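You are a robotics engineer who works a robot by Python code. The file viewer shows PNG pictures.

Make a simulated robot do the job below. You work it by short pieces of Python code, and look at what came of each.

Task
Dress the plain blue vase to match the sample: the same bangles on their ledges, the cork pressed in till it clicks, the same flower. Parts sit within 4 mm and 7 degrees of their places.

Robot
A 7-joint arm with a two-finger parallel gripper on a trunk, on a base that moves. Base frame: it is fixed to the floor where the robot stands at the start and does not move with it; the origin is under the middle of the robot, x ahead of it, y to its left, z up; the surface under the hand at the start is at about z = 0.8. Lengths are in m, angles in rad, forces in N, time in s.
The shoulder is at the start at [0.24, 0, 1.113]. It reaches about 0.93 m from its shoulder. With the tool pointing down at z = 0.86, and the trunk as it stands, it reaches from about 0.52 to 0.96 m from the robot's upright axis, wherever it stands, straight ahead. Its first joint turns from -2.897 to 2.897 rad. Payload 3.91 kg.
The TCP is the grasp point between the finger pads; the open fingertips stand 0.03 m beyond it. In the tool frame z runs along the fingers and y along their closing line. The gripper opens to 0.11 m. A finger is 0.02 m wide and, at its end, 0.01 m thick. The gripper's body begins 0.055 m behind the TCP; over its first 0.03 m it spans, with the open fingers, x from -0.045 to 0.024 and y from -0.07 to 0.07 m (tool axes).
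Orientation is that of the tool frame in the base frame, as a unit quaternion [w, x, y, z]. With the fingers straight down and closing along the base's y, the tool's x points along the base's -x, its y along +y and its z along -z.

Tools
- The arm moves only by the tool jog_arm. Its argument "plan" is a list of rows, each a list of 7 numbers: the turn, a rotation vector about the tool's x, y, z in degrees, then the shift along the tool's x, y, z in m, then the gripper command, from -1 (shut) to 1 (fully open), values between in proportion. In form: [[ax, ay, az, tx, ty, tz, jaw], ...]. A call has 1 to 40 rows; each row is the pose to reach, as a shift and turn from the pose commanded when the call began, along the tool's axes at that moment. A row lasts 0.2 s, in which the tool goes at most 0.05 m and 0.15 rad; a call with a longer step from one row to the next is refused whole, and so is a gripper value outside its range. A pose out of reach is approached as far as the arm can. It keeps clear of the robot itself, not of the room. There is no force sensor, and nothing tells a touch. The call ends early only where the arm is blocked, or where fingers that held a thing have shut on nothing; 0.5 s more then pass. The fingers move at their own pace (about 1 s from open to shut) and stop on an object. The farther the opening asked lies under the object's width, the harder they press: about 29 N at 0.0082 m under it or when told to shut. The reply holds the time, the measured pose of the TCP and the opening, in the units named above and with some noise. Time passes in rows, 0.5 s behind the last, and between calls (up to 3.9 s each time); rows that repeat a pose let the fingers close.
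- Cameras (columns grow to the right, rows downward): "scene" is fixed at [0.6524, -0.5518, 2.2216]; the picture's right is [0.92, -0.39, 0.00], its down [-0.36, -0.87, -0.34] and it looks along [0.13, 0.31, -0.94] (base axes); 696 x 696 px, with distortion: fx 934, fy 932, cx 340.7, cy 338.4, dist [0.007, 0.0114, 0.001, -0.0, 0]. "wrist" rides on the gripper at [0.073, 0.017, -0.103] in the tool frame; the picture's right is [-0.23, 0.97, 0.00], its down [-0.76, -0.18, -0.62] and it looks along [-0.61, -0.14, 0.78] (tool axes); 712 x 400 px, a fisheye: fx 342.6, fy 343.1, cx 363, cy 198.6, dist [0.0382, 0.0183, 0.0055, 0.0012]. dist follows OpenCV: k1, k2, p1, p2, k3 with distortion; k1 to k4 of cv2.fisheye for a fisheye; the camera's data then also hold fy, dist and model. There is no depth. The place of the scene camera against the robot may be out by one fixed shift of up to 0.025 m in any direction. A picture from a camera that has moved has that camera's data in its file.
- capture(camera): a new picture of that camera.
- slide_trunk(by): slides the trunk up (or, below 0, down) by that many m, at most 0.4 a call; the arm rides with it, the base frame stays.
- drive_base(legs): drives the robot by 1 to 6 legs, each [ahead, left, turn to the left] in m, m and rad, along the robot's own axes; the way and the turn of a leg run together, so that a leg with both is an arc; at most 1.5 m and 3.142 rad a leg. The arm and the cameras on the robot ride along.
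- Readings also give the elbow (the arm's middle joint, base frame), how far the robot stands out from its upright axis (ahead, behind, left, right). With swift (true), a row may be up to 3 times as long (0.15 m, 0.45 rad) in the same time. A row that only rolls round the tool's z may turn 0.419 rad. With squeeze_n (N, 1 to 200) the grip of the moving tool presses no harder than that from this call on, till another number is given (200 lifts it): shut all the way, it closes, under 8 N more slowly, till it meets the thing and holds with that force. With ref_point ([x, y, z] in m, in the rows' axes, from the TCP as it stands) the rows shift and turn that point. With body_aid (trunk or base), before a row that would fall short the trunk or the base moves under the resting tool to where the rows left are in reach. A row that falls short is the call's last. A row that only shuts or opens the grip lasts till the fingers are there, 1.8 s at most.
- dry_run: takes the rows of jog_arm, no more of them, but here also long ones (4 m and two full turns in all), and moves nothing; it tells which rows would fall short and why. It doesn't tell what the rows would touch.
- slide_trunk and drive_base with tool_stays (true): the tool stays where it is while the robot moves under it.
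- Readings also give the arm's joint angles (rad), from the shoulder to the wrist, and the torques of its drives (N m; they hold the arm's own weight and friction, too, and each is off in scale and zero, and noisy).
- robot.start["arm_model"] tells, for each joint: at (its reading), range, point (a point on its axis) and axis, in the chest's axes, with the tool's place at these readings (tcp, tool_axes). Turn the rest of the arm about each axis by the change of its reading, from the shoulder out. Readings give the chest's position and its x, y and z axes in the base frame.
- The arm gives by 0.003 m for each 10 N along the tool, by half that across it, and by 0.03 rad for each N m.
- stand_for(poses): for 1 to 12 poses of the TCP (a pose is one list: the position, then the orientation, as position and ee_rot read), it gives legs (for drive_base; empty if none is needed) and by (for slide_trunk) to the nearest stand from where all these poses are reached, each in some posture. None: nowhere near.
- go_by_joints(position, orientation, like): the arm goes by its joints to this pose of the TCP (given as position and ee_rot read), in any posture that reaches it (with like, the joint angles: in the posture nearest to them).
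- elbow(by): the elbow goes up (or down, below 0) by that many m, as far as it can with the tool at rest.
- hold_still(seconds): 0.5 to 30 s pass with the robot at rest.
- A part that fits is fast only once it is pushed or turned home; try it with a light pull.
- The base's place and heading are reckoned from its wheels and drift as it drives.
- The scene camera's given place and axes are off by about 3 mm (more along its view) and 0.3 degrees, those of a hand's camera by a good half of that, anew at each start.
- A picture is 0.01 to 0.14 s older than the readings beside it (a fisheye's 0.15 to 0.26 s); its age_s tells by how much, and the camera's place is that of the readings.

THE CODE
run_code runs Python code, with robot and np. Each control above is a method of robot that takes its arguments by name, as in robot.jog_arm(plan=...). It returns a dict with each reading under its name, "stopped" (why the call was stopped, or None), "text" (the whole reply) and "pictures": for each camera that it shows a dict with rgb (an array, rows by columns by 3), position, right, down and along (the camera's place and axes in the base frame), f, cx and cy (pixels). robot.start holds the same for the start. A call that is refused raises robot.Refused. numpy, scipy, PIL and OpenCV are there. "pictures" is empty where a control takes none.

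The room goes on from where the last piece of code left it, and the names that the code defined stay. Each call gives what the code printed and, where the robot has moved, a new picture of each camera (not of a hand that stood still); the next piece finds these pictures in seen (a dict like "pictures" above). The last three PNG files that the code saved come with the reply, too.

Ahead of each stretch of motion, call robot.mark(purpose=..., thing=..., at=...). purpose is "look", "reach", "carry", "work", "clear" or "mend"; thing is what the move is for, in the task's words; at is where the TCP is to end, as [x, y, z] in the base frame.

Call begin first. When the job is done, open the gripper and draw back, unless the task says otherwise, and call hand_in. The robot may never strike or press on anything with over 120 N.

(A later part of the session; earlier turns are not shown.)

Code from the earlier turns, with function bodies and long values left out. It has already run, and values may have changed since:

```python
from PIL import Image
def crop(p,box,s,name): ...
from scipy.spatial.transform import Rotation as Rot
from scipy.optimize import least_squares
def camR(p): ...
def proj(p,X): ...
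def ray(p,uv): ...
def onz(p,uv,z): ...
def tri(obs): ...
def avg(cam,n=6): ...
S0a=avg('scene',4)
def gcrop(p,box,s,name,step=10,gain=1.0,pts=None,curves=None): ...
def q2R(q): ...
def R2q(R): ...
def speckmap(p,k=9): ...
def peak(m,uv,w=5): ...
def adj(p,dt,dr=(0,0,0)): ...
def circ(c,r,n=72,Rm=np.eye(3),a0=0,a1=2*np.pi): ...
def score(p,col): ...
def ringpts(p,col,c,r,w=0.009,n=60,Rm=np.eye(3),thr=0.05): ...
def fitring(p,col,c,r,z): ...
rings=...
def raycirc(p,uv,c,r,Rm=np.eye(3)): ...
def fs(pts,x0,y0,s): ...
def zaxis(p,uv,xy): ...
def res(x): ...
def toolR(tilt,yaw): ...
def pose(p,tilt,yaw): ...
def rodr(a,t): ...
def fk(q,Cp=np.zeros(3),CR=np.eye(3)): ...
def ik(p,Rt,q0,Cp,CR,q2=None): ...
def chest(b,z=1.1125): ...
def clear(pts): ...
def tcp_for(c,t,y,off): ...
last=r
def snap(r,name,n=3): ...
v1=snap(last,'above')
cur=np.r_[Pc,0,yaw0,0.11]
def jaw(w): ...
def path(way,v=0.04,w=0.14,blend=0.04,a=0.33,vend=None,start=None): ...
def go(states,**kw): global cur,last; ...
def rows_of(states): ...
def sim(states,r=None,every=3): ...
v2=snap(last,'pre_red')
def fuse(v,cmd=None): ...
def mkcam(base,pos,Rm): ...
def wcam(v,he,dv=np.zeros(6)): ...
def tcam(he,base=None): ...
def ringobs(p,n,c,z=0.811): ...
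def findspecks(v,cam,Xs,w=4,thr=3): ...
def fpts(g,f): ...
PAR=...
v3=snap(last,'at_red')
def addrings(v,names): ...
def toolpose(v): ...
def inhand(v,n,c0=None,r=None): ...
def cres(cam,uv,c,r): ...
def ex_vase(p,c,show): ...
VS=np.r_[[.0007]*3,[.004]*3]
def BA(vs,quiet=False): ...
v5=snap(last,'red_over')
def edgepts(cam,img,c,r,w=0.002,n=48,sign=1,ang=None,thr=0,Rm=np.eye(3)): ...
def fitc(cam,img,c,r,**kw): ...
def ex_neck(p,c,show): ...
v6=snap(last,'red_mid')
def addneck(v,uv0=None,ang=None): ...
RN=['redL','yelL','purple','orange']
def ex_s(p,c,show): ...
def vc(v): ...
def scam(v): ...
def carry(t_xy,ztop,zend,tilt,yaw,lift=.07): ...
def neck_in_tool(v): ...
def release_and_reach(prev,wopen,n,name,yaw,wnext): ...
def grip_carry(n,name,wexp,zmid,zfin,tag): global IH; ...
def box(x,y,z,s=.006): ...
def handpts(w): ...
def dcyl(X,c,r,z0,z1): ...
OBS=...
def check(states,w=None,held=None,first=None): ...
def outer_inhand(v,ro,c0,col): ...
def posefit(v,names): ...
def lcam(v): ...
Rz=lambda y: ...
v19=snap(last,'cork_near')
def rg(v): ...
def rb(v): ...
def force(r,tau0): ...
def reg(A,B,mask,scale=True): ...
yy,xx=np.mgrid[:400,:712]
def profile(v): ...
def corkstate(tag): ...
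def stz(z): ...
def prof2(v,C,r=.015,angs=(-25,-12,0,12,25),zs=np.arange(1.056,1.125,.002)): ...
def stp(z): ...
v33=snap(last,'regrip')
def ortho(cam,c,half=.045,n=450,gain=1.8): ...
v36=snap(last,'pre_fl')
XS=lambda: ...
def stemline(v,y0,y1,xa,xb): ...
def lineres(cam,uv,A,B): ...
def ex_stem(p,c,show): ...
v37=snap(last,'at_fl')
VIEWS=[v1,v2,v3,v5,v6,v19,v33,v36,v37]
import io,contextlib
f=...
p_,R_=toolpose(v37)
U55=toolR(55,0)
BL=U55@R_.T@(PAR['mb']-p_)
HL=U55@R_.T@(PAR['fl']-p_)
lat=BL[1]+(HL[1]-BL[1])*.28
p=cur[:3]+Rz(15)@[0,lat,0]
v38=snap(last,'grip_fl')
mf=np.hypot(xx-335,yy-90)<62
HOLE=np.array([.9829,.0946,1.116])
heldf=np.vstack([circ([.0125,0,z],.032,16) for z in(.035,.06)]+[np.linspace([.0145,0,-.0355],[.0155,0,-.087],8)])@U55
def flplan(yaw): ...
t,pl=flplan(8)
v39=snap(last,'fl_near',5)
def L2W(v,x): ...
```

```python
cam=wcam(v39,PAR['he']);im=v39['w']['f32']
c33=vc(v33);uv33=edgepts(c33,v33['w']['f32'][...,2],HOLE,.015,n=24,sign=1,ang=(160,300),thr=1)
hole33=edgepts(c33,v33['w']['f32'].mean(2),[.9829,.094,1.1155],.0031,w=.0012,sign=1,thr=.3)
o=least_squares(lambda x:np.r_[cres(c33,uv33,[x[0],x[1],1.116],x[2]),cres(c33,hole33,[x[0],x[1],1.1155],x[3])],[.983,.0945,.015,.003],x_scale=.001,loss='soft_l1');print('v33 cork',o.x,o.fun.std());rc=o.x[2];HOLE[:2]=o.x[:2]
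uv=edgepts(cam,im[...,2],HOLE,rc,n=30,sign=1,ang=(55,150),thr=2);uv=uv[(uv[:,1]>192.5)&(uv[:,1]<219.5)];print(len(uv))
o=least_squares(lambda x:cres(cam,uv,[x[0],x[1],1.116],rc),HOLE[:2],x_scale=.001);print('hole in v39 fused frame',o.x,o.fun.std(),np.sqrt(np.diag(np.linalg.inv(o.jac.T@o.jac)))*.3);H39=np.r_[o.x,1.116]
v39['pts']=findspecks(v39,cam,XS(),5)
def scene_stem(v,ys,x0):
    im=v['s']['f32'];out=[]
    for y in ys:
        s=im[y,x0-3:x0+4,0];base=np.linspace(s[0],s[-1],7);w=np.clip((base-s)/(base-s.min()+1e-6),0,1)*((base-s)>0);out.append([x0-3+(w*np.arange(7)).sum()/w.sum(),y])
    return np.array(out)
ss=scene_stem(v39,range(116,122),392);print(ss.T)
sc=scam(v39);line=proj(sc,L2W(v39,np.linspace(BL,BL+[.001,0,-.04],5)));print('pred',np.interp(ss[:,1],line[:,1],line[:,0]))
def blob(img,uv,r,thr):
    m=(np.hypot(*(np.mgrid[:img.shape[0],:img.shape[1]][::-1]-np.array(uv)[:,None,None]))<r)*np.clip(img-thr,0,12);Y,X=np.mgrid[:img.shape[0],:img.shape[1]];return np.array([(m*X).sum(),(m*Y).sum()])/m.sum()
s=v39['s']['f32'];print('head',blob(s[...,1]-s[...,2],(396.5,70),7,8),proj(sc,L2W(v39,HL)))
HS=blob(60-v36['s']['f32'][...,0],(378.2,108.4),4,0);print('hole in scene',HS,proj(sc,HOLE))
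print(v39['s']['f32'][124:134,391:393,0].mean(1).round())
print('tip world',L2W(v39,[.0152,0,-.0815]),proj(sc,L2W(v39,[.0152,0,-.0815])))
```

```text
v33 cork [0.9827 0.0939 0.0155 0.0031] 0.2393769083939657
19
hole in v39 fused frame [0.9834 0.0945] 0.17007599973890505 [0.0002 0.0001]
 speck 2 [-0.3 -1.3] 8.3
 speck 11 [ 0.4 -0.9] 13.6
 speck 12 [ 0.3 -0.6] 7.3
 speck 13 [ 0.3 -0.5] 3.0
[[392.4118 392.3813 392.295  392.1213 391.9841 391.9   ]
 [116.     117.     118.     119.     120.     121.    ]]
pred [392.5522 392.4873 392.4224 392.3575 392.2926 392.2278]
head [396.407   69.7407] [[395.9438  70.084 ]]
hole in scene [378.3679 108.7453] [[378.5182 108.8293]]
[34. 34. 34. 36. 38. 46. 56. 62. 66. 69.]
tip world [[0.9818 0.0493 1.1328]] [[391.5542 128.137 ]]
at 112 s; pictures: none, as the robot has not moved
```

```python
TIP=U55.T@[.0154,0,-.0815];IH=TIP
dl=np.array([.9832,.0946,0])-(v39['Pf']+v39['Rf']@TIP);dl[2]=0
p=cur[:3]+dl+(toolR(55,8)-toolR(54.2,8))@TIP
go(path([np.r_[p-[0,0,.002],54.2,8,0],np.r_[p-[0,0,.0118],54.2,8,0]],v=.016,blend=.006))
v40=snap(last,'fl_over',5);fuse(v40,cur.copy());print('tip',v40['Pf']+v40['Rf']@TIP,'head shift',reg(v38['w']['f32'],v40['w']['f32'],mf),'arm clear',clear(fk(v40['q'],v40['Cp'],v40['CR'])[2]))
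cam=wcam(v40,PAR['he']);v40['pts']=findspecks(v40,cam,XS(),5)
gcrop(v40['s'],(355,65,405,130),16,'a.png',step=5,gain=1.8,pts=np.vstack([proj(sc,v40['Pf']+v40['Rf']@TIP),HS]))
gcrop(v40['w'],(330,130,480,270),7,'b.png',step=10,gain=1.8,curves=[proj(cam,circ(H39,rc))])
```

```text
rows 6 stopped None cmd [ 0.9693  0.0912  1.2024 54.2     8.      0.    ] err [-0.0025  0.001   0.0006] rot err [ 0.0052 -0.0025 -0.0045] grip 0.0044
 q [-1.904, 1.707, 1.166, 1.543, 1.449, 1.026, -0.009] tau [1.23, 18.11, -10.53, -0.46, 0.06, -0.91, -0.16] elbow [0.4796, -0.0107, 1.1809] chest [0.4057, -0.3456, 1.1127]
cam in tool [ 0.0739  0.0157 -0.102 ] [-0.4769 -0.6041  1.7215] fk err [ 0.0018 -0.0004 -0.0008]
fl_over spread mm [[-1.0839 -0.5026  0.2096]
 [ 0.3918  1.3588  0.3735]
 [ 0.692  -0.8561 -0.5831]] rot [array([-0.7174,  0.11  , -1.6527]), array([0.1472, 0.2024, 1.0818]), array([ 0.5702, -0.3124,  0.571 ])] vs cmd [-1.4031  1.5053  0.3833]
tip [0.9822 0.0951 1.1211] head shift [ 0.914  -0.2494 -0.0015] arm clear 0.12113606378579214
 speck 2 [-0.5 -0.5] 6.7
 speck 11 [-0.9  0.3] 12.9
 speck 12 [-1.   0.5] 7.1
 speck 13 [-1.3  0.4] 3.1
at 113 s; pictures: scene, wrist, a.png, b.png
```

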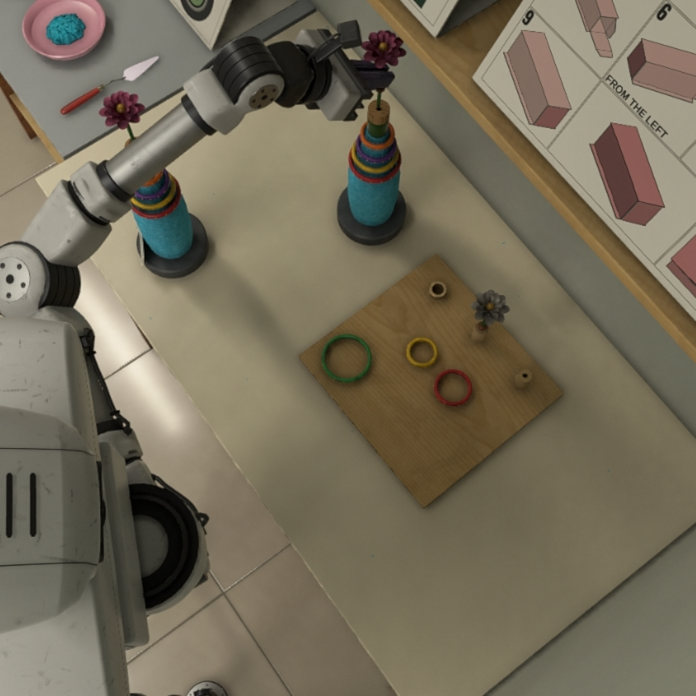

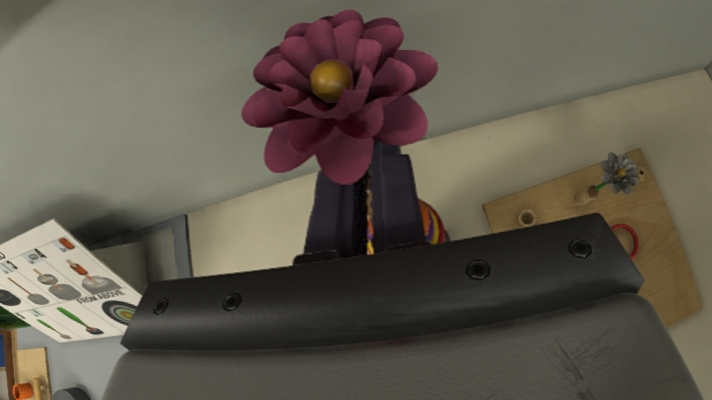

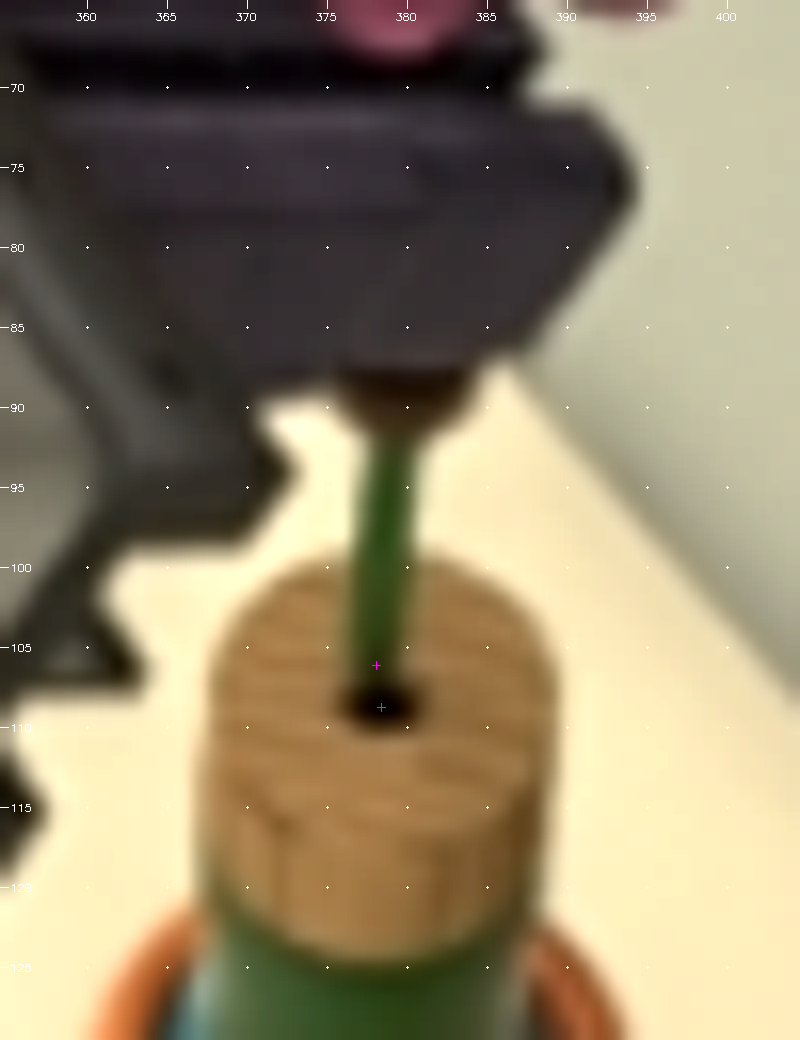

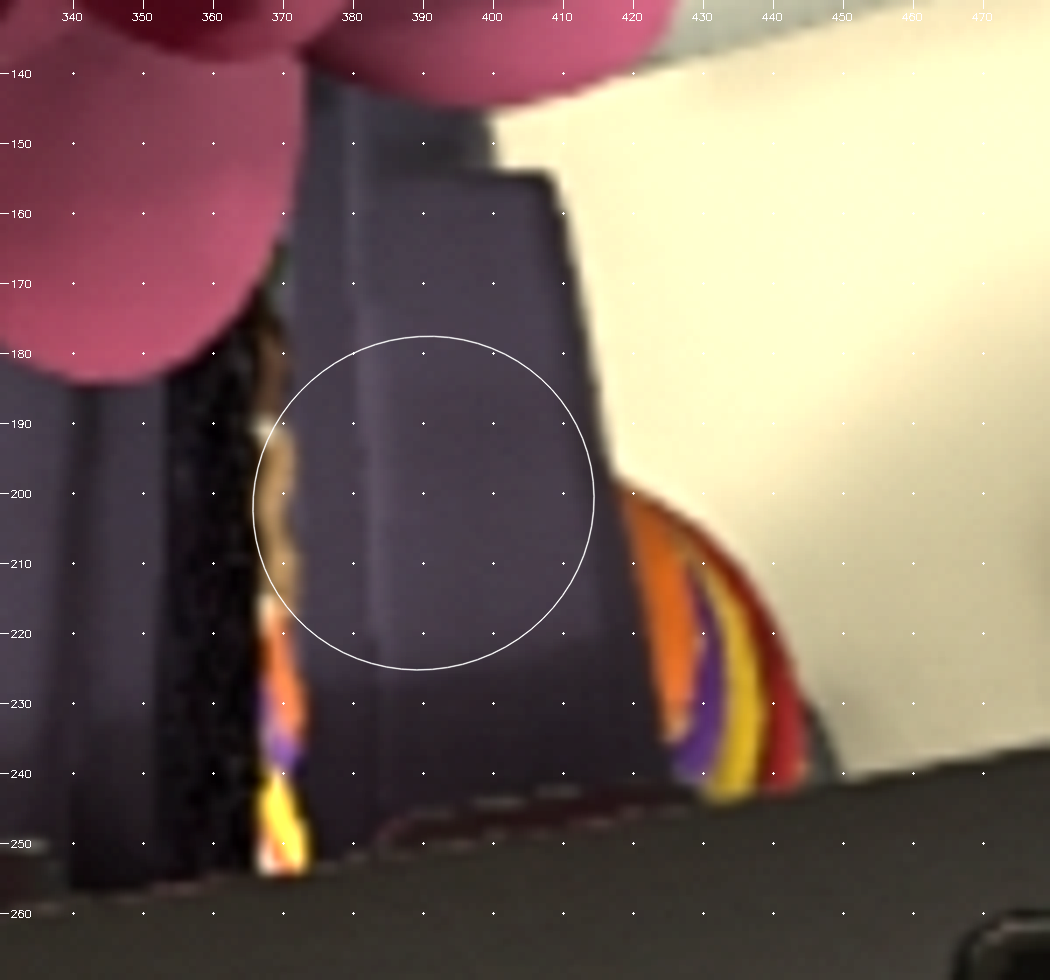

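```python
tau0=np.array(last['joint torques'])
p=cur[:3]+[.0008,-.0004,0]
go([np.r_[p-[0,0,z],54.2,8,0] for z in(.001,.0035,.0065,.010)])
force(last,tau0)
v41=snap(last,'fl_in');fuse(v41,cur.copy());print('tip',v41['Pf']+v41['Rf']@TIP,'head shift',reg(v40['w']['f32'],v41['w']['f32'],mf))
gcrop(v41['s'],(355,65,405,130),14,'a.png',step=5,gain=1.8,pts=[HS])
```

```text
rows 4 stopped None cmd [ 0.9701  0.0908  1.1924 54.2     8.      0.    ] err [-0.0009  0.001   0.0014] rot err [-0.0015  0.0033 -0.0009] grip 0.0044
 q [-1.904, 1.695, 1.18, 1.552, 1.457, 1.018, -0.016] tau [0.94, 17.64, -10.84, -0.76, -0.22, -0.78, -0.07] elbow [0.4793, -0.007, 1.1706] chest [0.4057, -0.3455, 1.1127]
 force on tool [ 1.2  0.9 -0.6]
cam in tool [ 0.0725  0.0156 -0.1015] [-0.4771 -0.6019  1.7227] fk err [ 0.0012 -0.0004 -0.0026]
fl_in spread mm [[-0.752  -0.4459  1.301 ]
 [ 0.335   1.3196 -0.0099]
 [ 0.417  -0.8737 -1.2911]] rot [array([-0.0994,  0.5336, -0.1303]), array([ 0.1822, -0.5192,  0.9393]), array([-0.0829, -0.0145, -0.809 ])] vs cmd [-0.135   1.4486  0.092 ]
tip [0.9838 0.0941 1.1108] head shift [ 0.0911 -0.0235  0.0012]
at 114 s; pictures: scene, wrist, a.png
```

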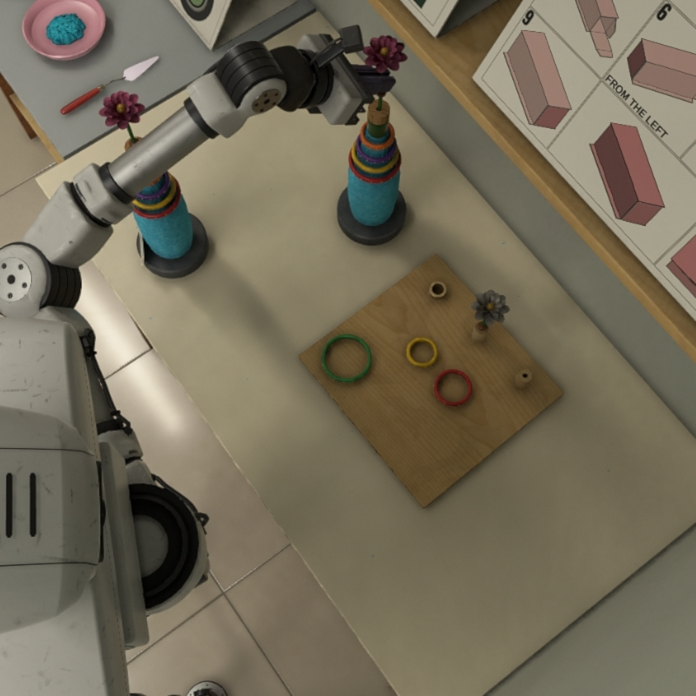

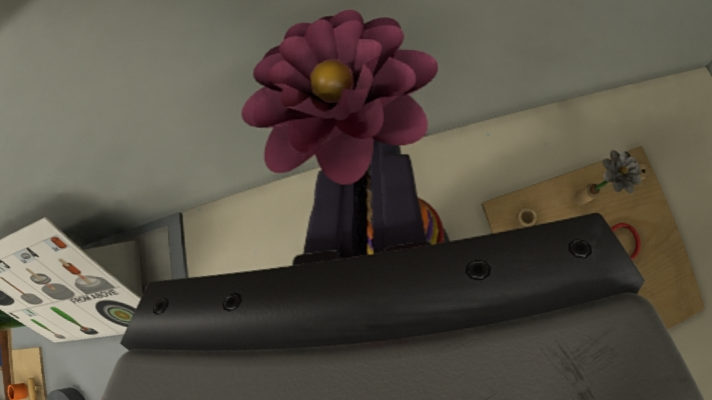

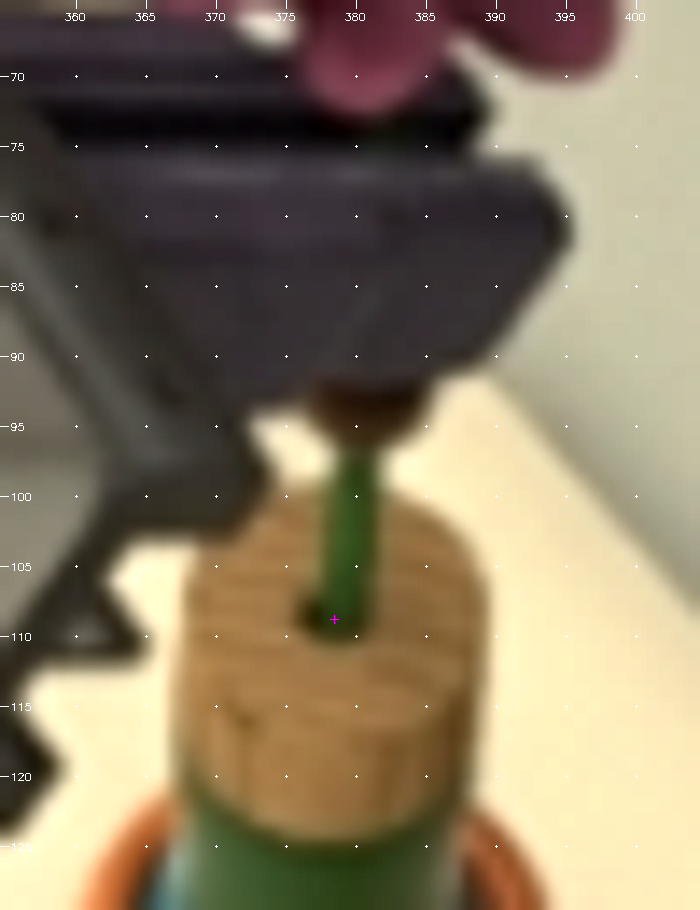

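```python
p=cur[:3]+[-.0006,.0002,0]
go([np.r_[p-[0,0,z],54.2,8,0] for z in(.002,.007,.014,.021,.027,.0315,.034)])
force(last,tau0)
v42=snap(last,'fl_down');fuse(v42,cur.copy());print('tip',v42['Pf']+v42['Rf']@TIP,'head shift',reg(v40['w']['f32'],v42['w']['f32'],mf),'arm clear',clear(fk(v42['q'],v42['Cp'],v42['CR'])[2]))
s=v42['s']['f32'];hp=blob(s[...,1]-s[...,2],proj(sc,L2W(v42,HL))[0],7,8);print(hp,zaxis(sc,hp,PAR['V']));hp=blob(s[...,1]-s[...,2],(120,107.7),7,8);print(hp,zaxis(sc,hp,PAR['S']))
gcrop(v42['s'],(345,40,415,140),10,'a.png',step=5,gain=1.8)
```

```text
rows 7 stopped None cmd [ 0.9695  0.091   1.1584 54.2     8.      0.    ] err [-0.0033  0.0016  0.0006] rot err [-0.0023  0.0006  0.0009] grip 0.0044
 q [-1.927, 1.646, 1.218, 1.6, 1.497, 0.976, -0.023] tau [0.44, 17.41, -11.02, 0.05, -0.07, -0.82, -0.07] elbow [0.473, -0.0058, 1.152] chest [0.4058, -0.3456, 1.1127]
 force on tool [ 1.5  0.5 -1. ]
cam in tool [ 0.0753  0.0167 -0.1005] [-0.4809 -0.6007  1.7263] fk err [ 0.0025 -0.0002 -0.0011]
fl_down spread mm [[-2.0305 -0.2319  0.2666]
 [ 1.5706  0.6896  0.5971]
 [ 0.4599 -0.4577 -0.8636]] rot [array([ 0.2978, -0.4706,  1.974 ]), array([ 0.0444,  0.1969, -1.6802]), array([-0.3422,  0.2737, -0.2938])] vs cmd [-1.2565  1.8346  0.3264]
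tip [0.9823 0.0946 1.077 ] head shift [ 0.1961  0.0474 -0.0024] arm clear 0.10915851970775961
[381.6394  67.0381] (np.float64(1.2084), array([-0.5, -0. ]))
[119.8717 107.5694] (np.float64(1.2066), array([ 0.4, -0.1]))
at 116 s; pictures: scene, wrist, a.png
```

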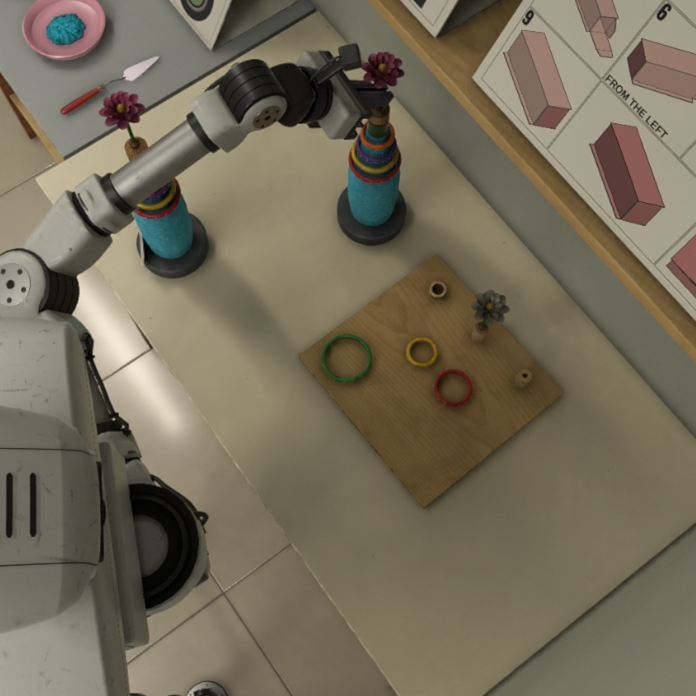

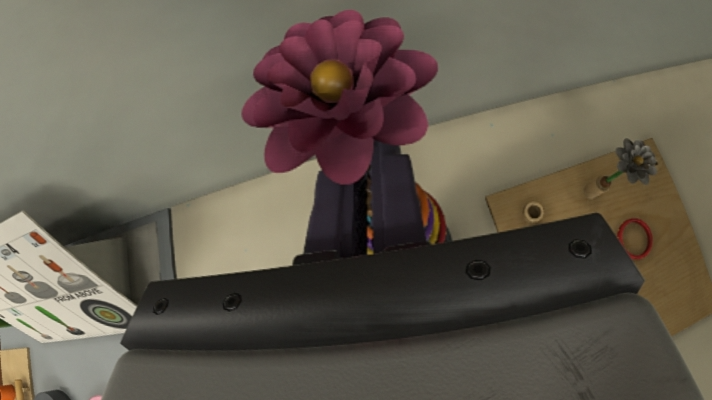

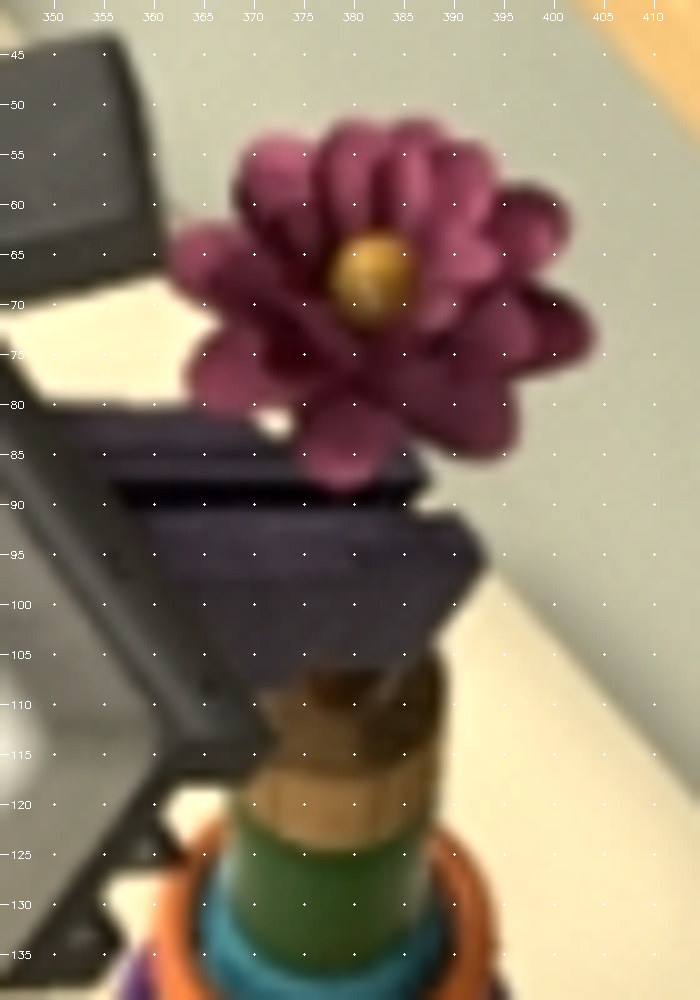

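```python
tau0=np.array(last['joint torques']);p=cur[:3]+[.0003,0,0]
go([np.r_[p-[0,0,z],54.2,8,0] for z in(.002,.0035)])
force(last,tau0)
v43=snap(last,'fl_seat');fuse(v43,cur.copy());s=v43['s']['f32'];hp=blob(s[...,1]-s[...,2],(381.6,67.5),7,8);print(hp,zaxis(sc,hp,PAR['V']),'head shift',reg(v40['w']['f32'],v43['w']['f32'],mf))
st1=np.r_[cur[:5],.04];end=np.array([.90,-.06,1.17])
pl=path([np.r_[cur[:3]+Rz(8)@[-.05,-.002,.003],54.2,14,.04],np.r_[end,50,20,.11]],v=.03,a=.25,blend=.022,start=st1)
print(len(pl),robot.dry_run(plan=rows_of(pl))['text']);sim(pl,every=1)
OBS['stem']=[(PAR['V'],.003,1.117,1.19)];OBS['head']=[(PAR['V'],.032,1.188,1.222)];check(pl,first=st1)
```

```text
rows 2 stopped None cmd [ 0.9698  0.091   1.1549 54.2     8.      0.    ] err [-0.0035  0.0014  0.0039] rot err [-0.0009 -0.0056 -0.0009] grip 0.0044
 q [-1.929, 1.644, 1.22, 1.604, 1.503, 0.967, -0.026] tau [0.69, 14.92, -7.25, 0.57, -0.12, 0.55, -0.06] elbow [0.4739, -0.0032, 1.1511] chest [0.4054, -0.3457, 1.1129]
 force on tool [0.1 0.2 7.3]
cam in tool [ 0.0754  0.0152 -0.1013] [-0.4774 -0.6016  1.7258] fk err [ 0.0024  0.0002 -0.0008]
fl_seat spread mm [[-1.7356 -0.9217 -0.0539]
 [ 1.096   1.6247  0.9073]
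 [ 0.6395 -0.7031 -0.8534]] rot [array([-1.0381,  0.334 ,  0.0022]), array([ 0.557 , -0.6406, -1.6122]), array([0.481 , 0.3065, 1.61  ])] vs cmd [-1.7514  2.3243  3.9468]
[381.5438  67.2817] (np.float64(1.2079), array([-0.4, -0. ])) head shift [ 0.1557  0.0403 -0.0017]
10 every row is in reach
0 [-1.95  1.65  1.23  1.63  1.52  0.97 -0.06] 0.0 0.112
1 [-1.99  1.65  1.22  1.68  1.54  0.96 -0.11] 0.0 0.117
2 [-2.04  1.66  1.22  1.76  1.57  0.96 -0.18] 0.0 0.127
3 [-2.09  1.69  1.22  1.86  1.61  0.97 -0.3 ] 0.0 0.149
4 [-2.1   1.71  1.21  1.94  1.64  0.99 -0.41] 0.0 0.17
5 [-2.11  1.75  1.19  2.01  1.66  1.01 -0.52] 0.0 0.191
6 [-2.12  1.78  1.18  2.08  1.68  1.04 -0.62] 0.0 0.211
7 [-2.12  1.8   1.16  2.12  1.68  1.06 -0.7 ] 0.0 0.224
8 [-2.12  1.82  1.15  2.15  1.68  1.08 -0.75] 0.0 0.233
9 [-2.12  1.83  1.15  2.17  1.69  1.09 -0.77] 0.0 0.237
clear {'gf': (0.2062, 9), 'fl': (0.3534, 9), 'vase': (0.0125, 0), 'stem': (0.0147, 0), 'head': (0.009, 0)}
at 117 s; pictures: scene, wrist
```

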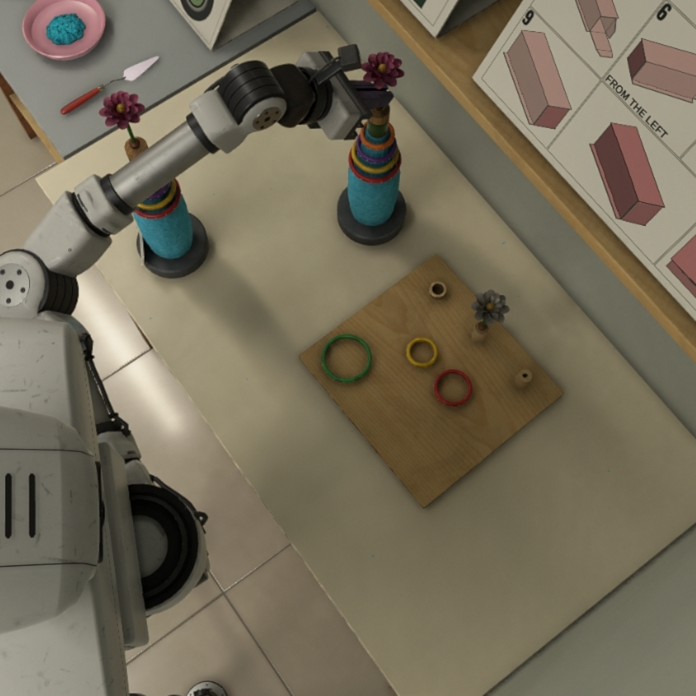

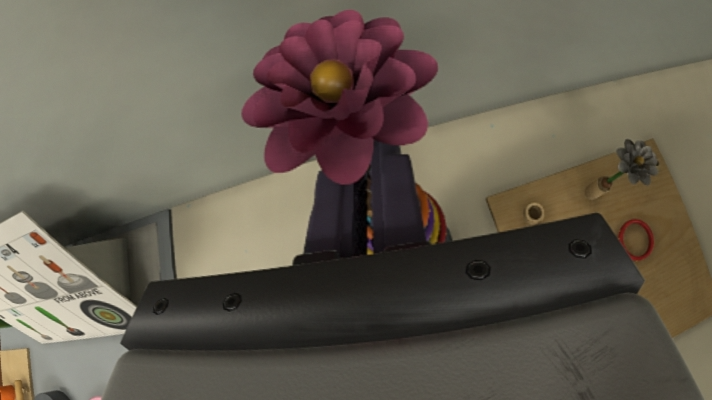

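```python
st0=np.r_[cur[:2],1.1578,54.2,8,0];st1=np.r_[st0[:5],.04]
robot.mark(purpose='clear',thing='magenta flower',at=[float(v) for v in end])
pl=path([np.r_[st0[:3]+Rz(8)@[-.05,-.002,.001],54.2,14,.04],np.r_[end,50,20,.11]],v=.03,a=.25,blend=.022,start=st1)
go([st0,st1]+pl,squeeze_n=200)
v44=snap(last,'end',5);fuse(v44,cur.copy());s=v44['s']['f32']
hp=blob(s[...,1]-s[...,2],(381.6,67.5),8,8);print('flower',hp,zaxis(sc,hp,PAR['V']));hp=blob(s[...,1]-s[...,2],(120,107.7),7,8);print('sample',hp)
prof2(v44,PAR['V'])
mb_=np.zeros((696,696),bool);mb_[195:250,332:410]=1;print('vase shift px',reg(S0a['f32'],s,mb_,False))
cam=wcam(v44,PAR['he'])
Image.fromarray(np.hstack([gcrop(S0a,(90,80,220,285),5,None,step=0,gain=1.5),gcrop(v44['s'],(315,45,445,250),5,None,step=0,gain=1.5)])).save('a.png')
gcrop(v44['w'],(0,0,330,220),4,'b.png',step=0,gain=1.5)
```

```text
rows 12 stopped None cmd [ 0.9  -0.06  1.17 50.   20.    0.11] err [-0.0028  0.0022  0.001 ] rot err [ 0.0017 -0.0016 -0.0001] grip 0.1096
 q [-2.018, 1.621, 1.045, 2.171, 1.796, 1.306, -0.724] tau [1.06, 13.85, -9.38, -2.4, 0.42, -0.55, -0.08] elbow [0.4394, -0.01, 1.1541] chest [0.4029, -0.3453, 1.1171]
cam in tool [ 0.0744  0.0176 -0.102 ] [-0.481  -0.6043  1.7244] fk err [-0.0013 -0.0002  0.0004]
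end spread mm [[-0.175  -0.0501 -0.2625]
 [ 1.6827  0.2755  0.1256]
 [-1.5077 -0.2254  0.1369]] rot [array([-0.0507, -1.3426,  0.5357]), array([-0.1765,  1.5792, -0.5856]), array([ 0.2272, -0.2365,  0.0499])] vs cmd [-2.625   2.2501  1.2625]
flower [380.694   67.9177] (np.float64(1.2064), array([0.4, 0. ]))
sample [119.8891 107.5733]
 z [ 56  58  60  62  64  66  68  70  72  74  76  78  80  82  84  86  88  90  92  94  96  98 100 102 104 106 108 110 112 114 116 118 120 122 124]
 R [ 28  30  35  38  31  21  20  24  28  29  30  31  31  32  31  31  30  30  29  28  33  54  80  90  91  91  92  93  93  94  94  93  92  92  88]
 G [ 58  63  68  70  60  45  38  39  40  41  41  42  43  44  44  44  44  44  42  39  37  49  66  70  68  67  68  68  68  69  70  69  68  68  65]
 B [ 62  67  72  72  58  36  24  20  18  17  17  18  19  19  20  20  19  19  17  14  12  23  39  41  39  38  38  38  39  40  41  41  40  41  39]
vase shift px [2.7509 2.6206 0.001 ]
at 120 s; pictures: scene, wrist, a.png, b.png
```

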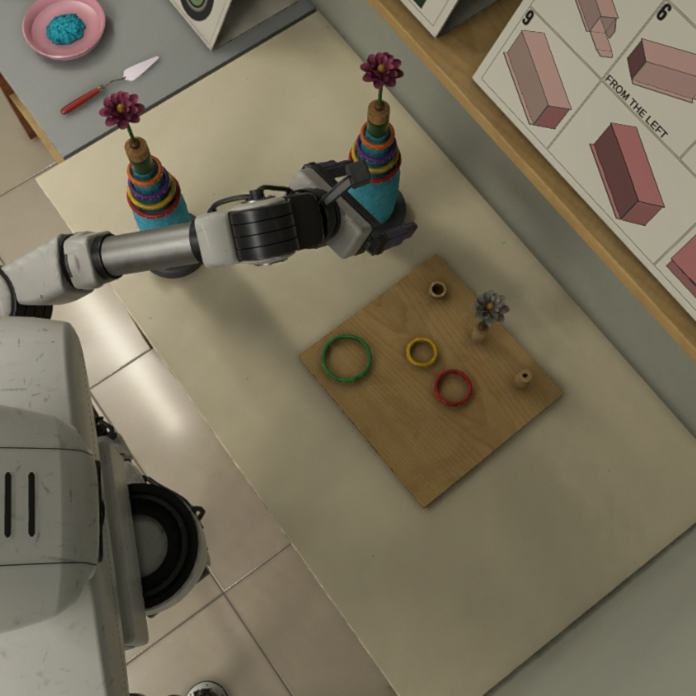

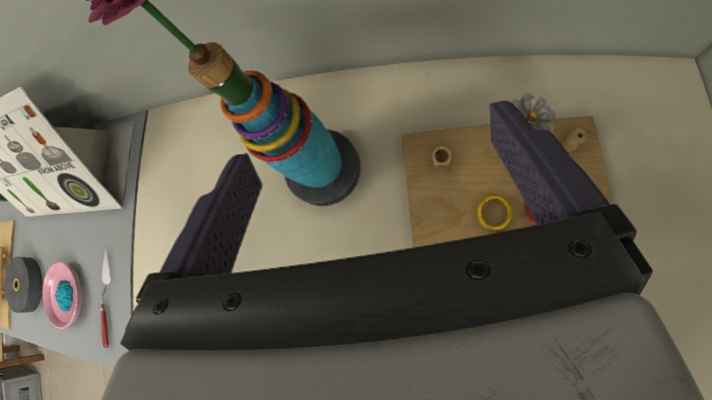

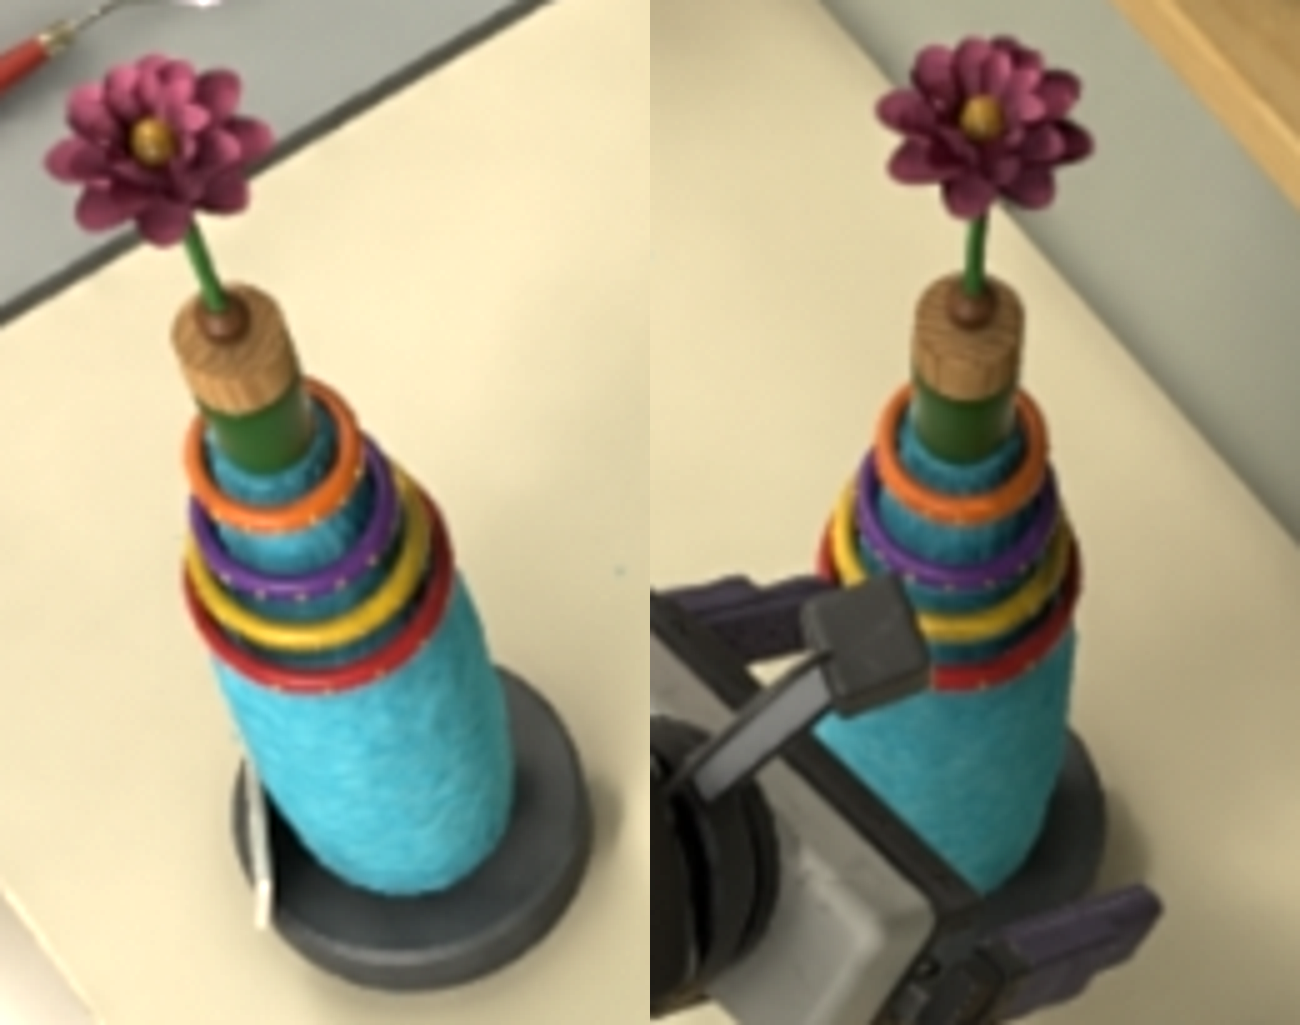

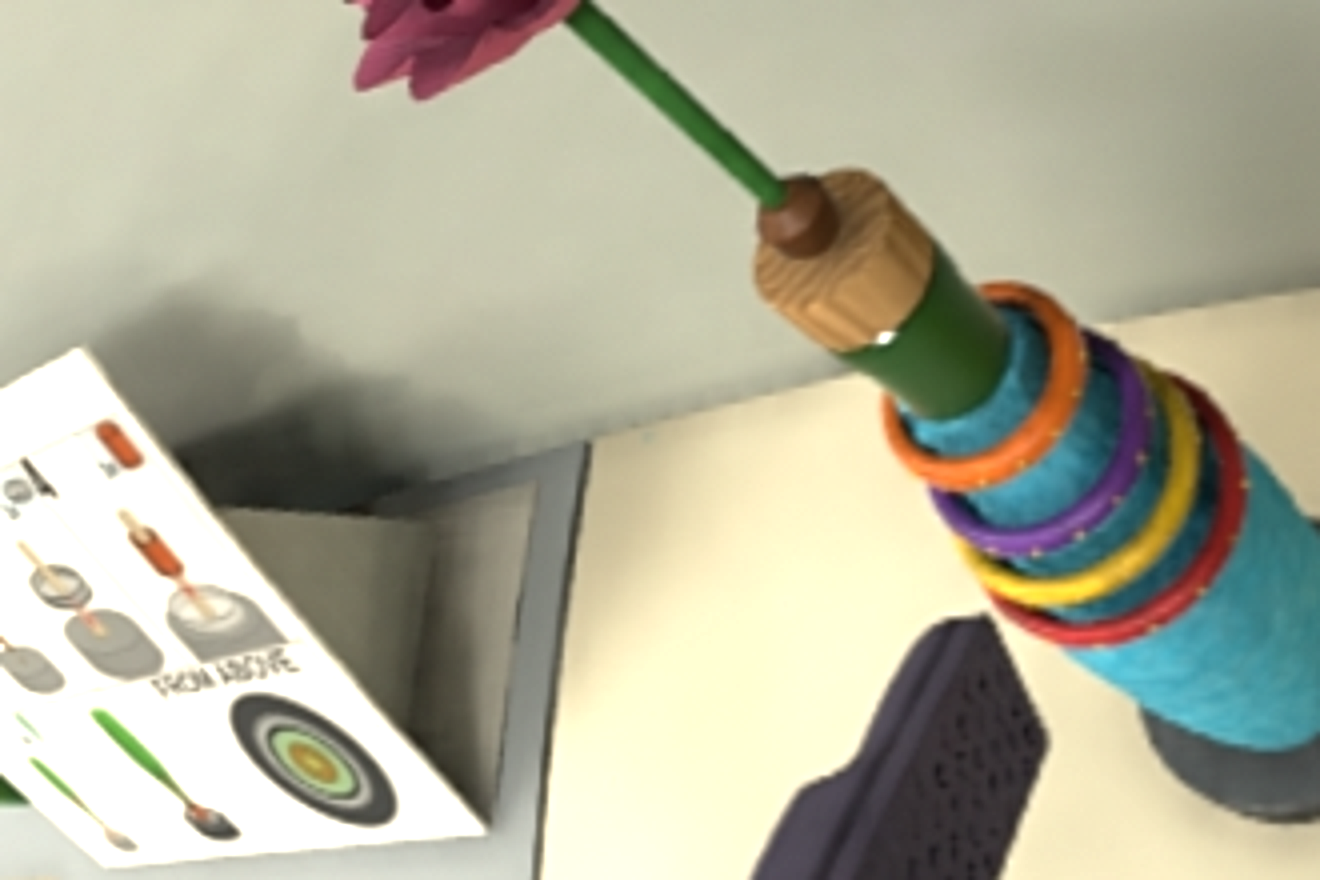

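```python
m2=np.zeros((696,696),bool);m2[118:158,352:402]=1;print('vase shift px since cork',reg(v36['s']['f32'],v44['s']['f32'],m2,False))
m3=np.zeros((696,696),bool);m3[92:205,100:182]=1;print('sample shift px',reg(S0a['f32'],v44['s']['f32'],m3,False))
cam=wcam(v44,PAR['he'])
wp={'redL':[(1000,603),(1040,627),(1090,634),(1150,619),(1205,575),(1235,510),(1228,440),(1195,395)],'yelL':[(968,555),(1000,582),(1050,592),(1110,574),(1160,528),(1184,460),(1174,400)],'purple':[(940,505),(970,532),(1015,542),(1070,525),(1115,480),(1137,420),(1125,365)],'orange':[(892,415),(905,450),(940,472),(985,470),(1035,440),(1068,390),(1066,335),(1040,300),(1005,291)]}
v19c=vc(v19);scn=scam(v36);cvs=[]
for n,z in zip(RN,(.983,1.003,1.024,1.054)):
    uv=fs(wp[n],0,0,4);q=ringpts(scn,rings[n][0],[*PAR['V'],z],PAR[n][2],w=.007);q=q[(q[:,4]>2.9)&(q[:,4]<5.6)];us=(q[:,:2]+q[:,2:4])/2
    def f(x):
        Rm=Rot.from_rotvec([x[3],x[4],0]).as_matrix();return np.r_[raycirc(cam,uv,x[:3],PAR[n][2],Rm),raycirc(scn,us,x[:3],PAR[n][2],Rm)]
    o=least_squares(f,[*PAR['V'],z,.001,.001],x_scale=[.001]*3+[.03]*2,loss='soft_l1')
    print(n,'offset mm',(o.x[:2]-PAR['V'])*1e3,'z',o.x[2].round(4),'tilt deg',np.degrees(np.hypot(*o.x[3:])).round(1),o.fun.std().round(2))
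    cvs.append(proj(cam,circ([*PAR['V'],z],PAR[n][2])))
cvs.append(proj(cam,np.linspace([*PAR['V'],1.12],[*PAR['V'],1.2],10)))
gcrop(v44['w'],(110,0,330,180),5,'a.png',step=0,gain=1.5,curves=cvs)
```

```text
vase shift px since cork [0.0051 0.0158 0.001 ]
sample shift px [ 0.1317 -0.0934  0.001 ]
redL offset mm [-3.6009 -5.6344] z 0.9984 tilt deg 8.8 0.61
yelL offset mm [-3.9203 -5.1401] z 1.0137 tilt deg 1.3 0.37
purple offset mm [-0.6035 -0.2255] z 1.0256 tilt deg 3.4 0.59
orange offset mm [0.9729 0.4363] z 1.0524 tilt deg 7.5 0.67
at 120 s; pictures: a.png
```

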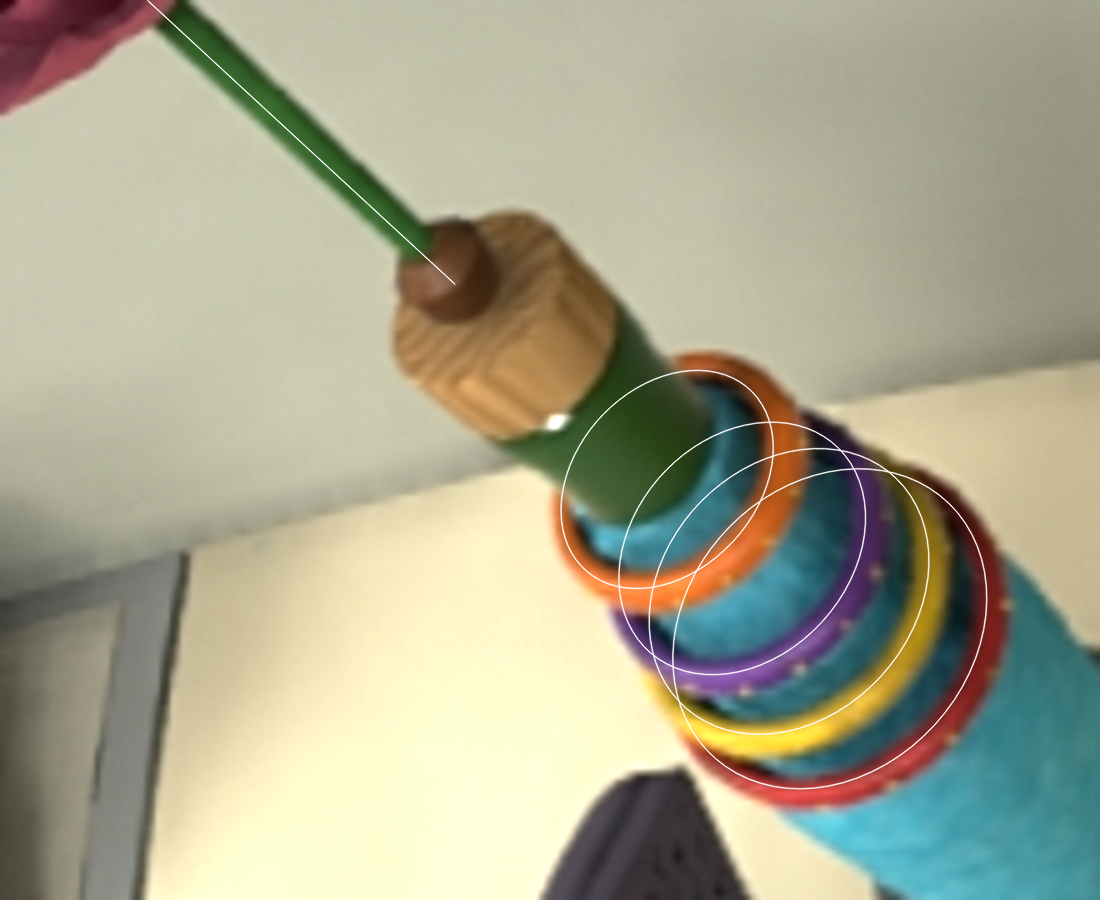

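```python
im=v19['w']['f32'];R_,G_,B_=im[...,0],im[...,1],im[...,2]
chan={'redL':R_-G_,'yelL':G_-B_,'purple':B_-G_,'orange':R_-B_}
v44['pts']=findspecks(v44,cam,XS());bead=fs([(447,269)],110,0,5)[0]
o=least_squares(lambda d:np.r_[d/VS,(proj(wcam(v44,PAR['he'],d),[*PAR['V'],1.1228])[0]-bead)/.7,np.concatenate([(proj(wcam(v44,PAR['he'],d),np.r_[PAR[n],PAR['zt']])[0]-u)/.3 for n,u in v44['pts'].items()])],np.zeros(6),x_scale=.001);cam=wcam(v44,PAR['he'],o.x)
for n,z,ang in zip(RN,(.983,1.003,1.024,1.054),((-100,100),(-105,190),(-105,100),(-105,190))):
    uv=fs(wp[n],0,0,4);q=ringpts(scn,rings[n][0],[*PAR['V'],z],PAR[n][2],w=.007);q=q[(q[:,4]>2.9)&(q[:,4]<5.6)];us=(q[:,:2]+q[:,2:4])/2
    ut=edgepts(v19c,chan[n],[*PAR['V'],z],PAR[n][2]+.003,w=.002,sign=-1,ang=ang,thr=.3)
    def f(x):
        Rm=Rot.from_rotvec([x[3],x[4],0]).as_matrix();return np.r_[raycirc(cam,uv,x[:3],x[5],Rm),raycirc(scn,us,x[:3],x[6],Rm),raycirc(v19c,ut,x[:3],x[7],Rm)]
    r0=PAR[n][2];o=least_squares(f,[*PAR['V'],z,.001,.001,r0,r0,r0+.003],x_scale=[.001]*3+[.03]*2+[.001]*3,loss='soft_l1',f_scale=.5)
    print(n,'offset mm',((o.x[:2]-PAR['V'])*1e3).round(1),'z',o.x[2].round(4),'tilt deg',np.degrees(np.hypot(*o.x[3:5])).round(1),'radii',o.x[5:],'rms',o.fun.std().round(2))
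```

```text
speck 0 [0.1 0.2] 6.9
 speck 2 [ 0.1 -0. ] 6.7
 speck 11 [1.  0.1] 12.4
 speck 12 [1.1 0.2] 6.5
 speck 13 [1.4 0.2] 6.8
redL offset mm [-0.8 -0.4] z 0.9836 tilt deg 2.5 radii [0.038  0.0362 0.0402] rms 0.21
yelL offset mm [-0.4  1. ] z 1.0036 tilt deg 2.0 radii [0.033  0.0323 0.0353] rms 0.2
purple offset mm [0.2 0.3] z 1.0253 tilt deg 3.4 radii [0.0281 0.027  0.03  ] rms 0.21
orange offset mm [ 0.3 -0.6] z 1.0527 tilt deg 1.7 radii [0.0228 0.0214 0.0249] rms 0.5
at 120 s; pictures: none, as the robot has not moved
```

Request:
hand_in()

```text
Handed in.
```

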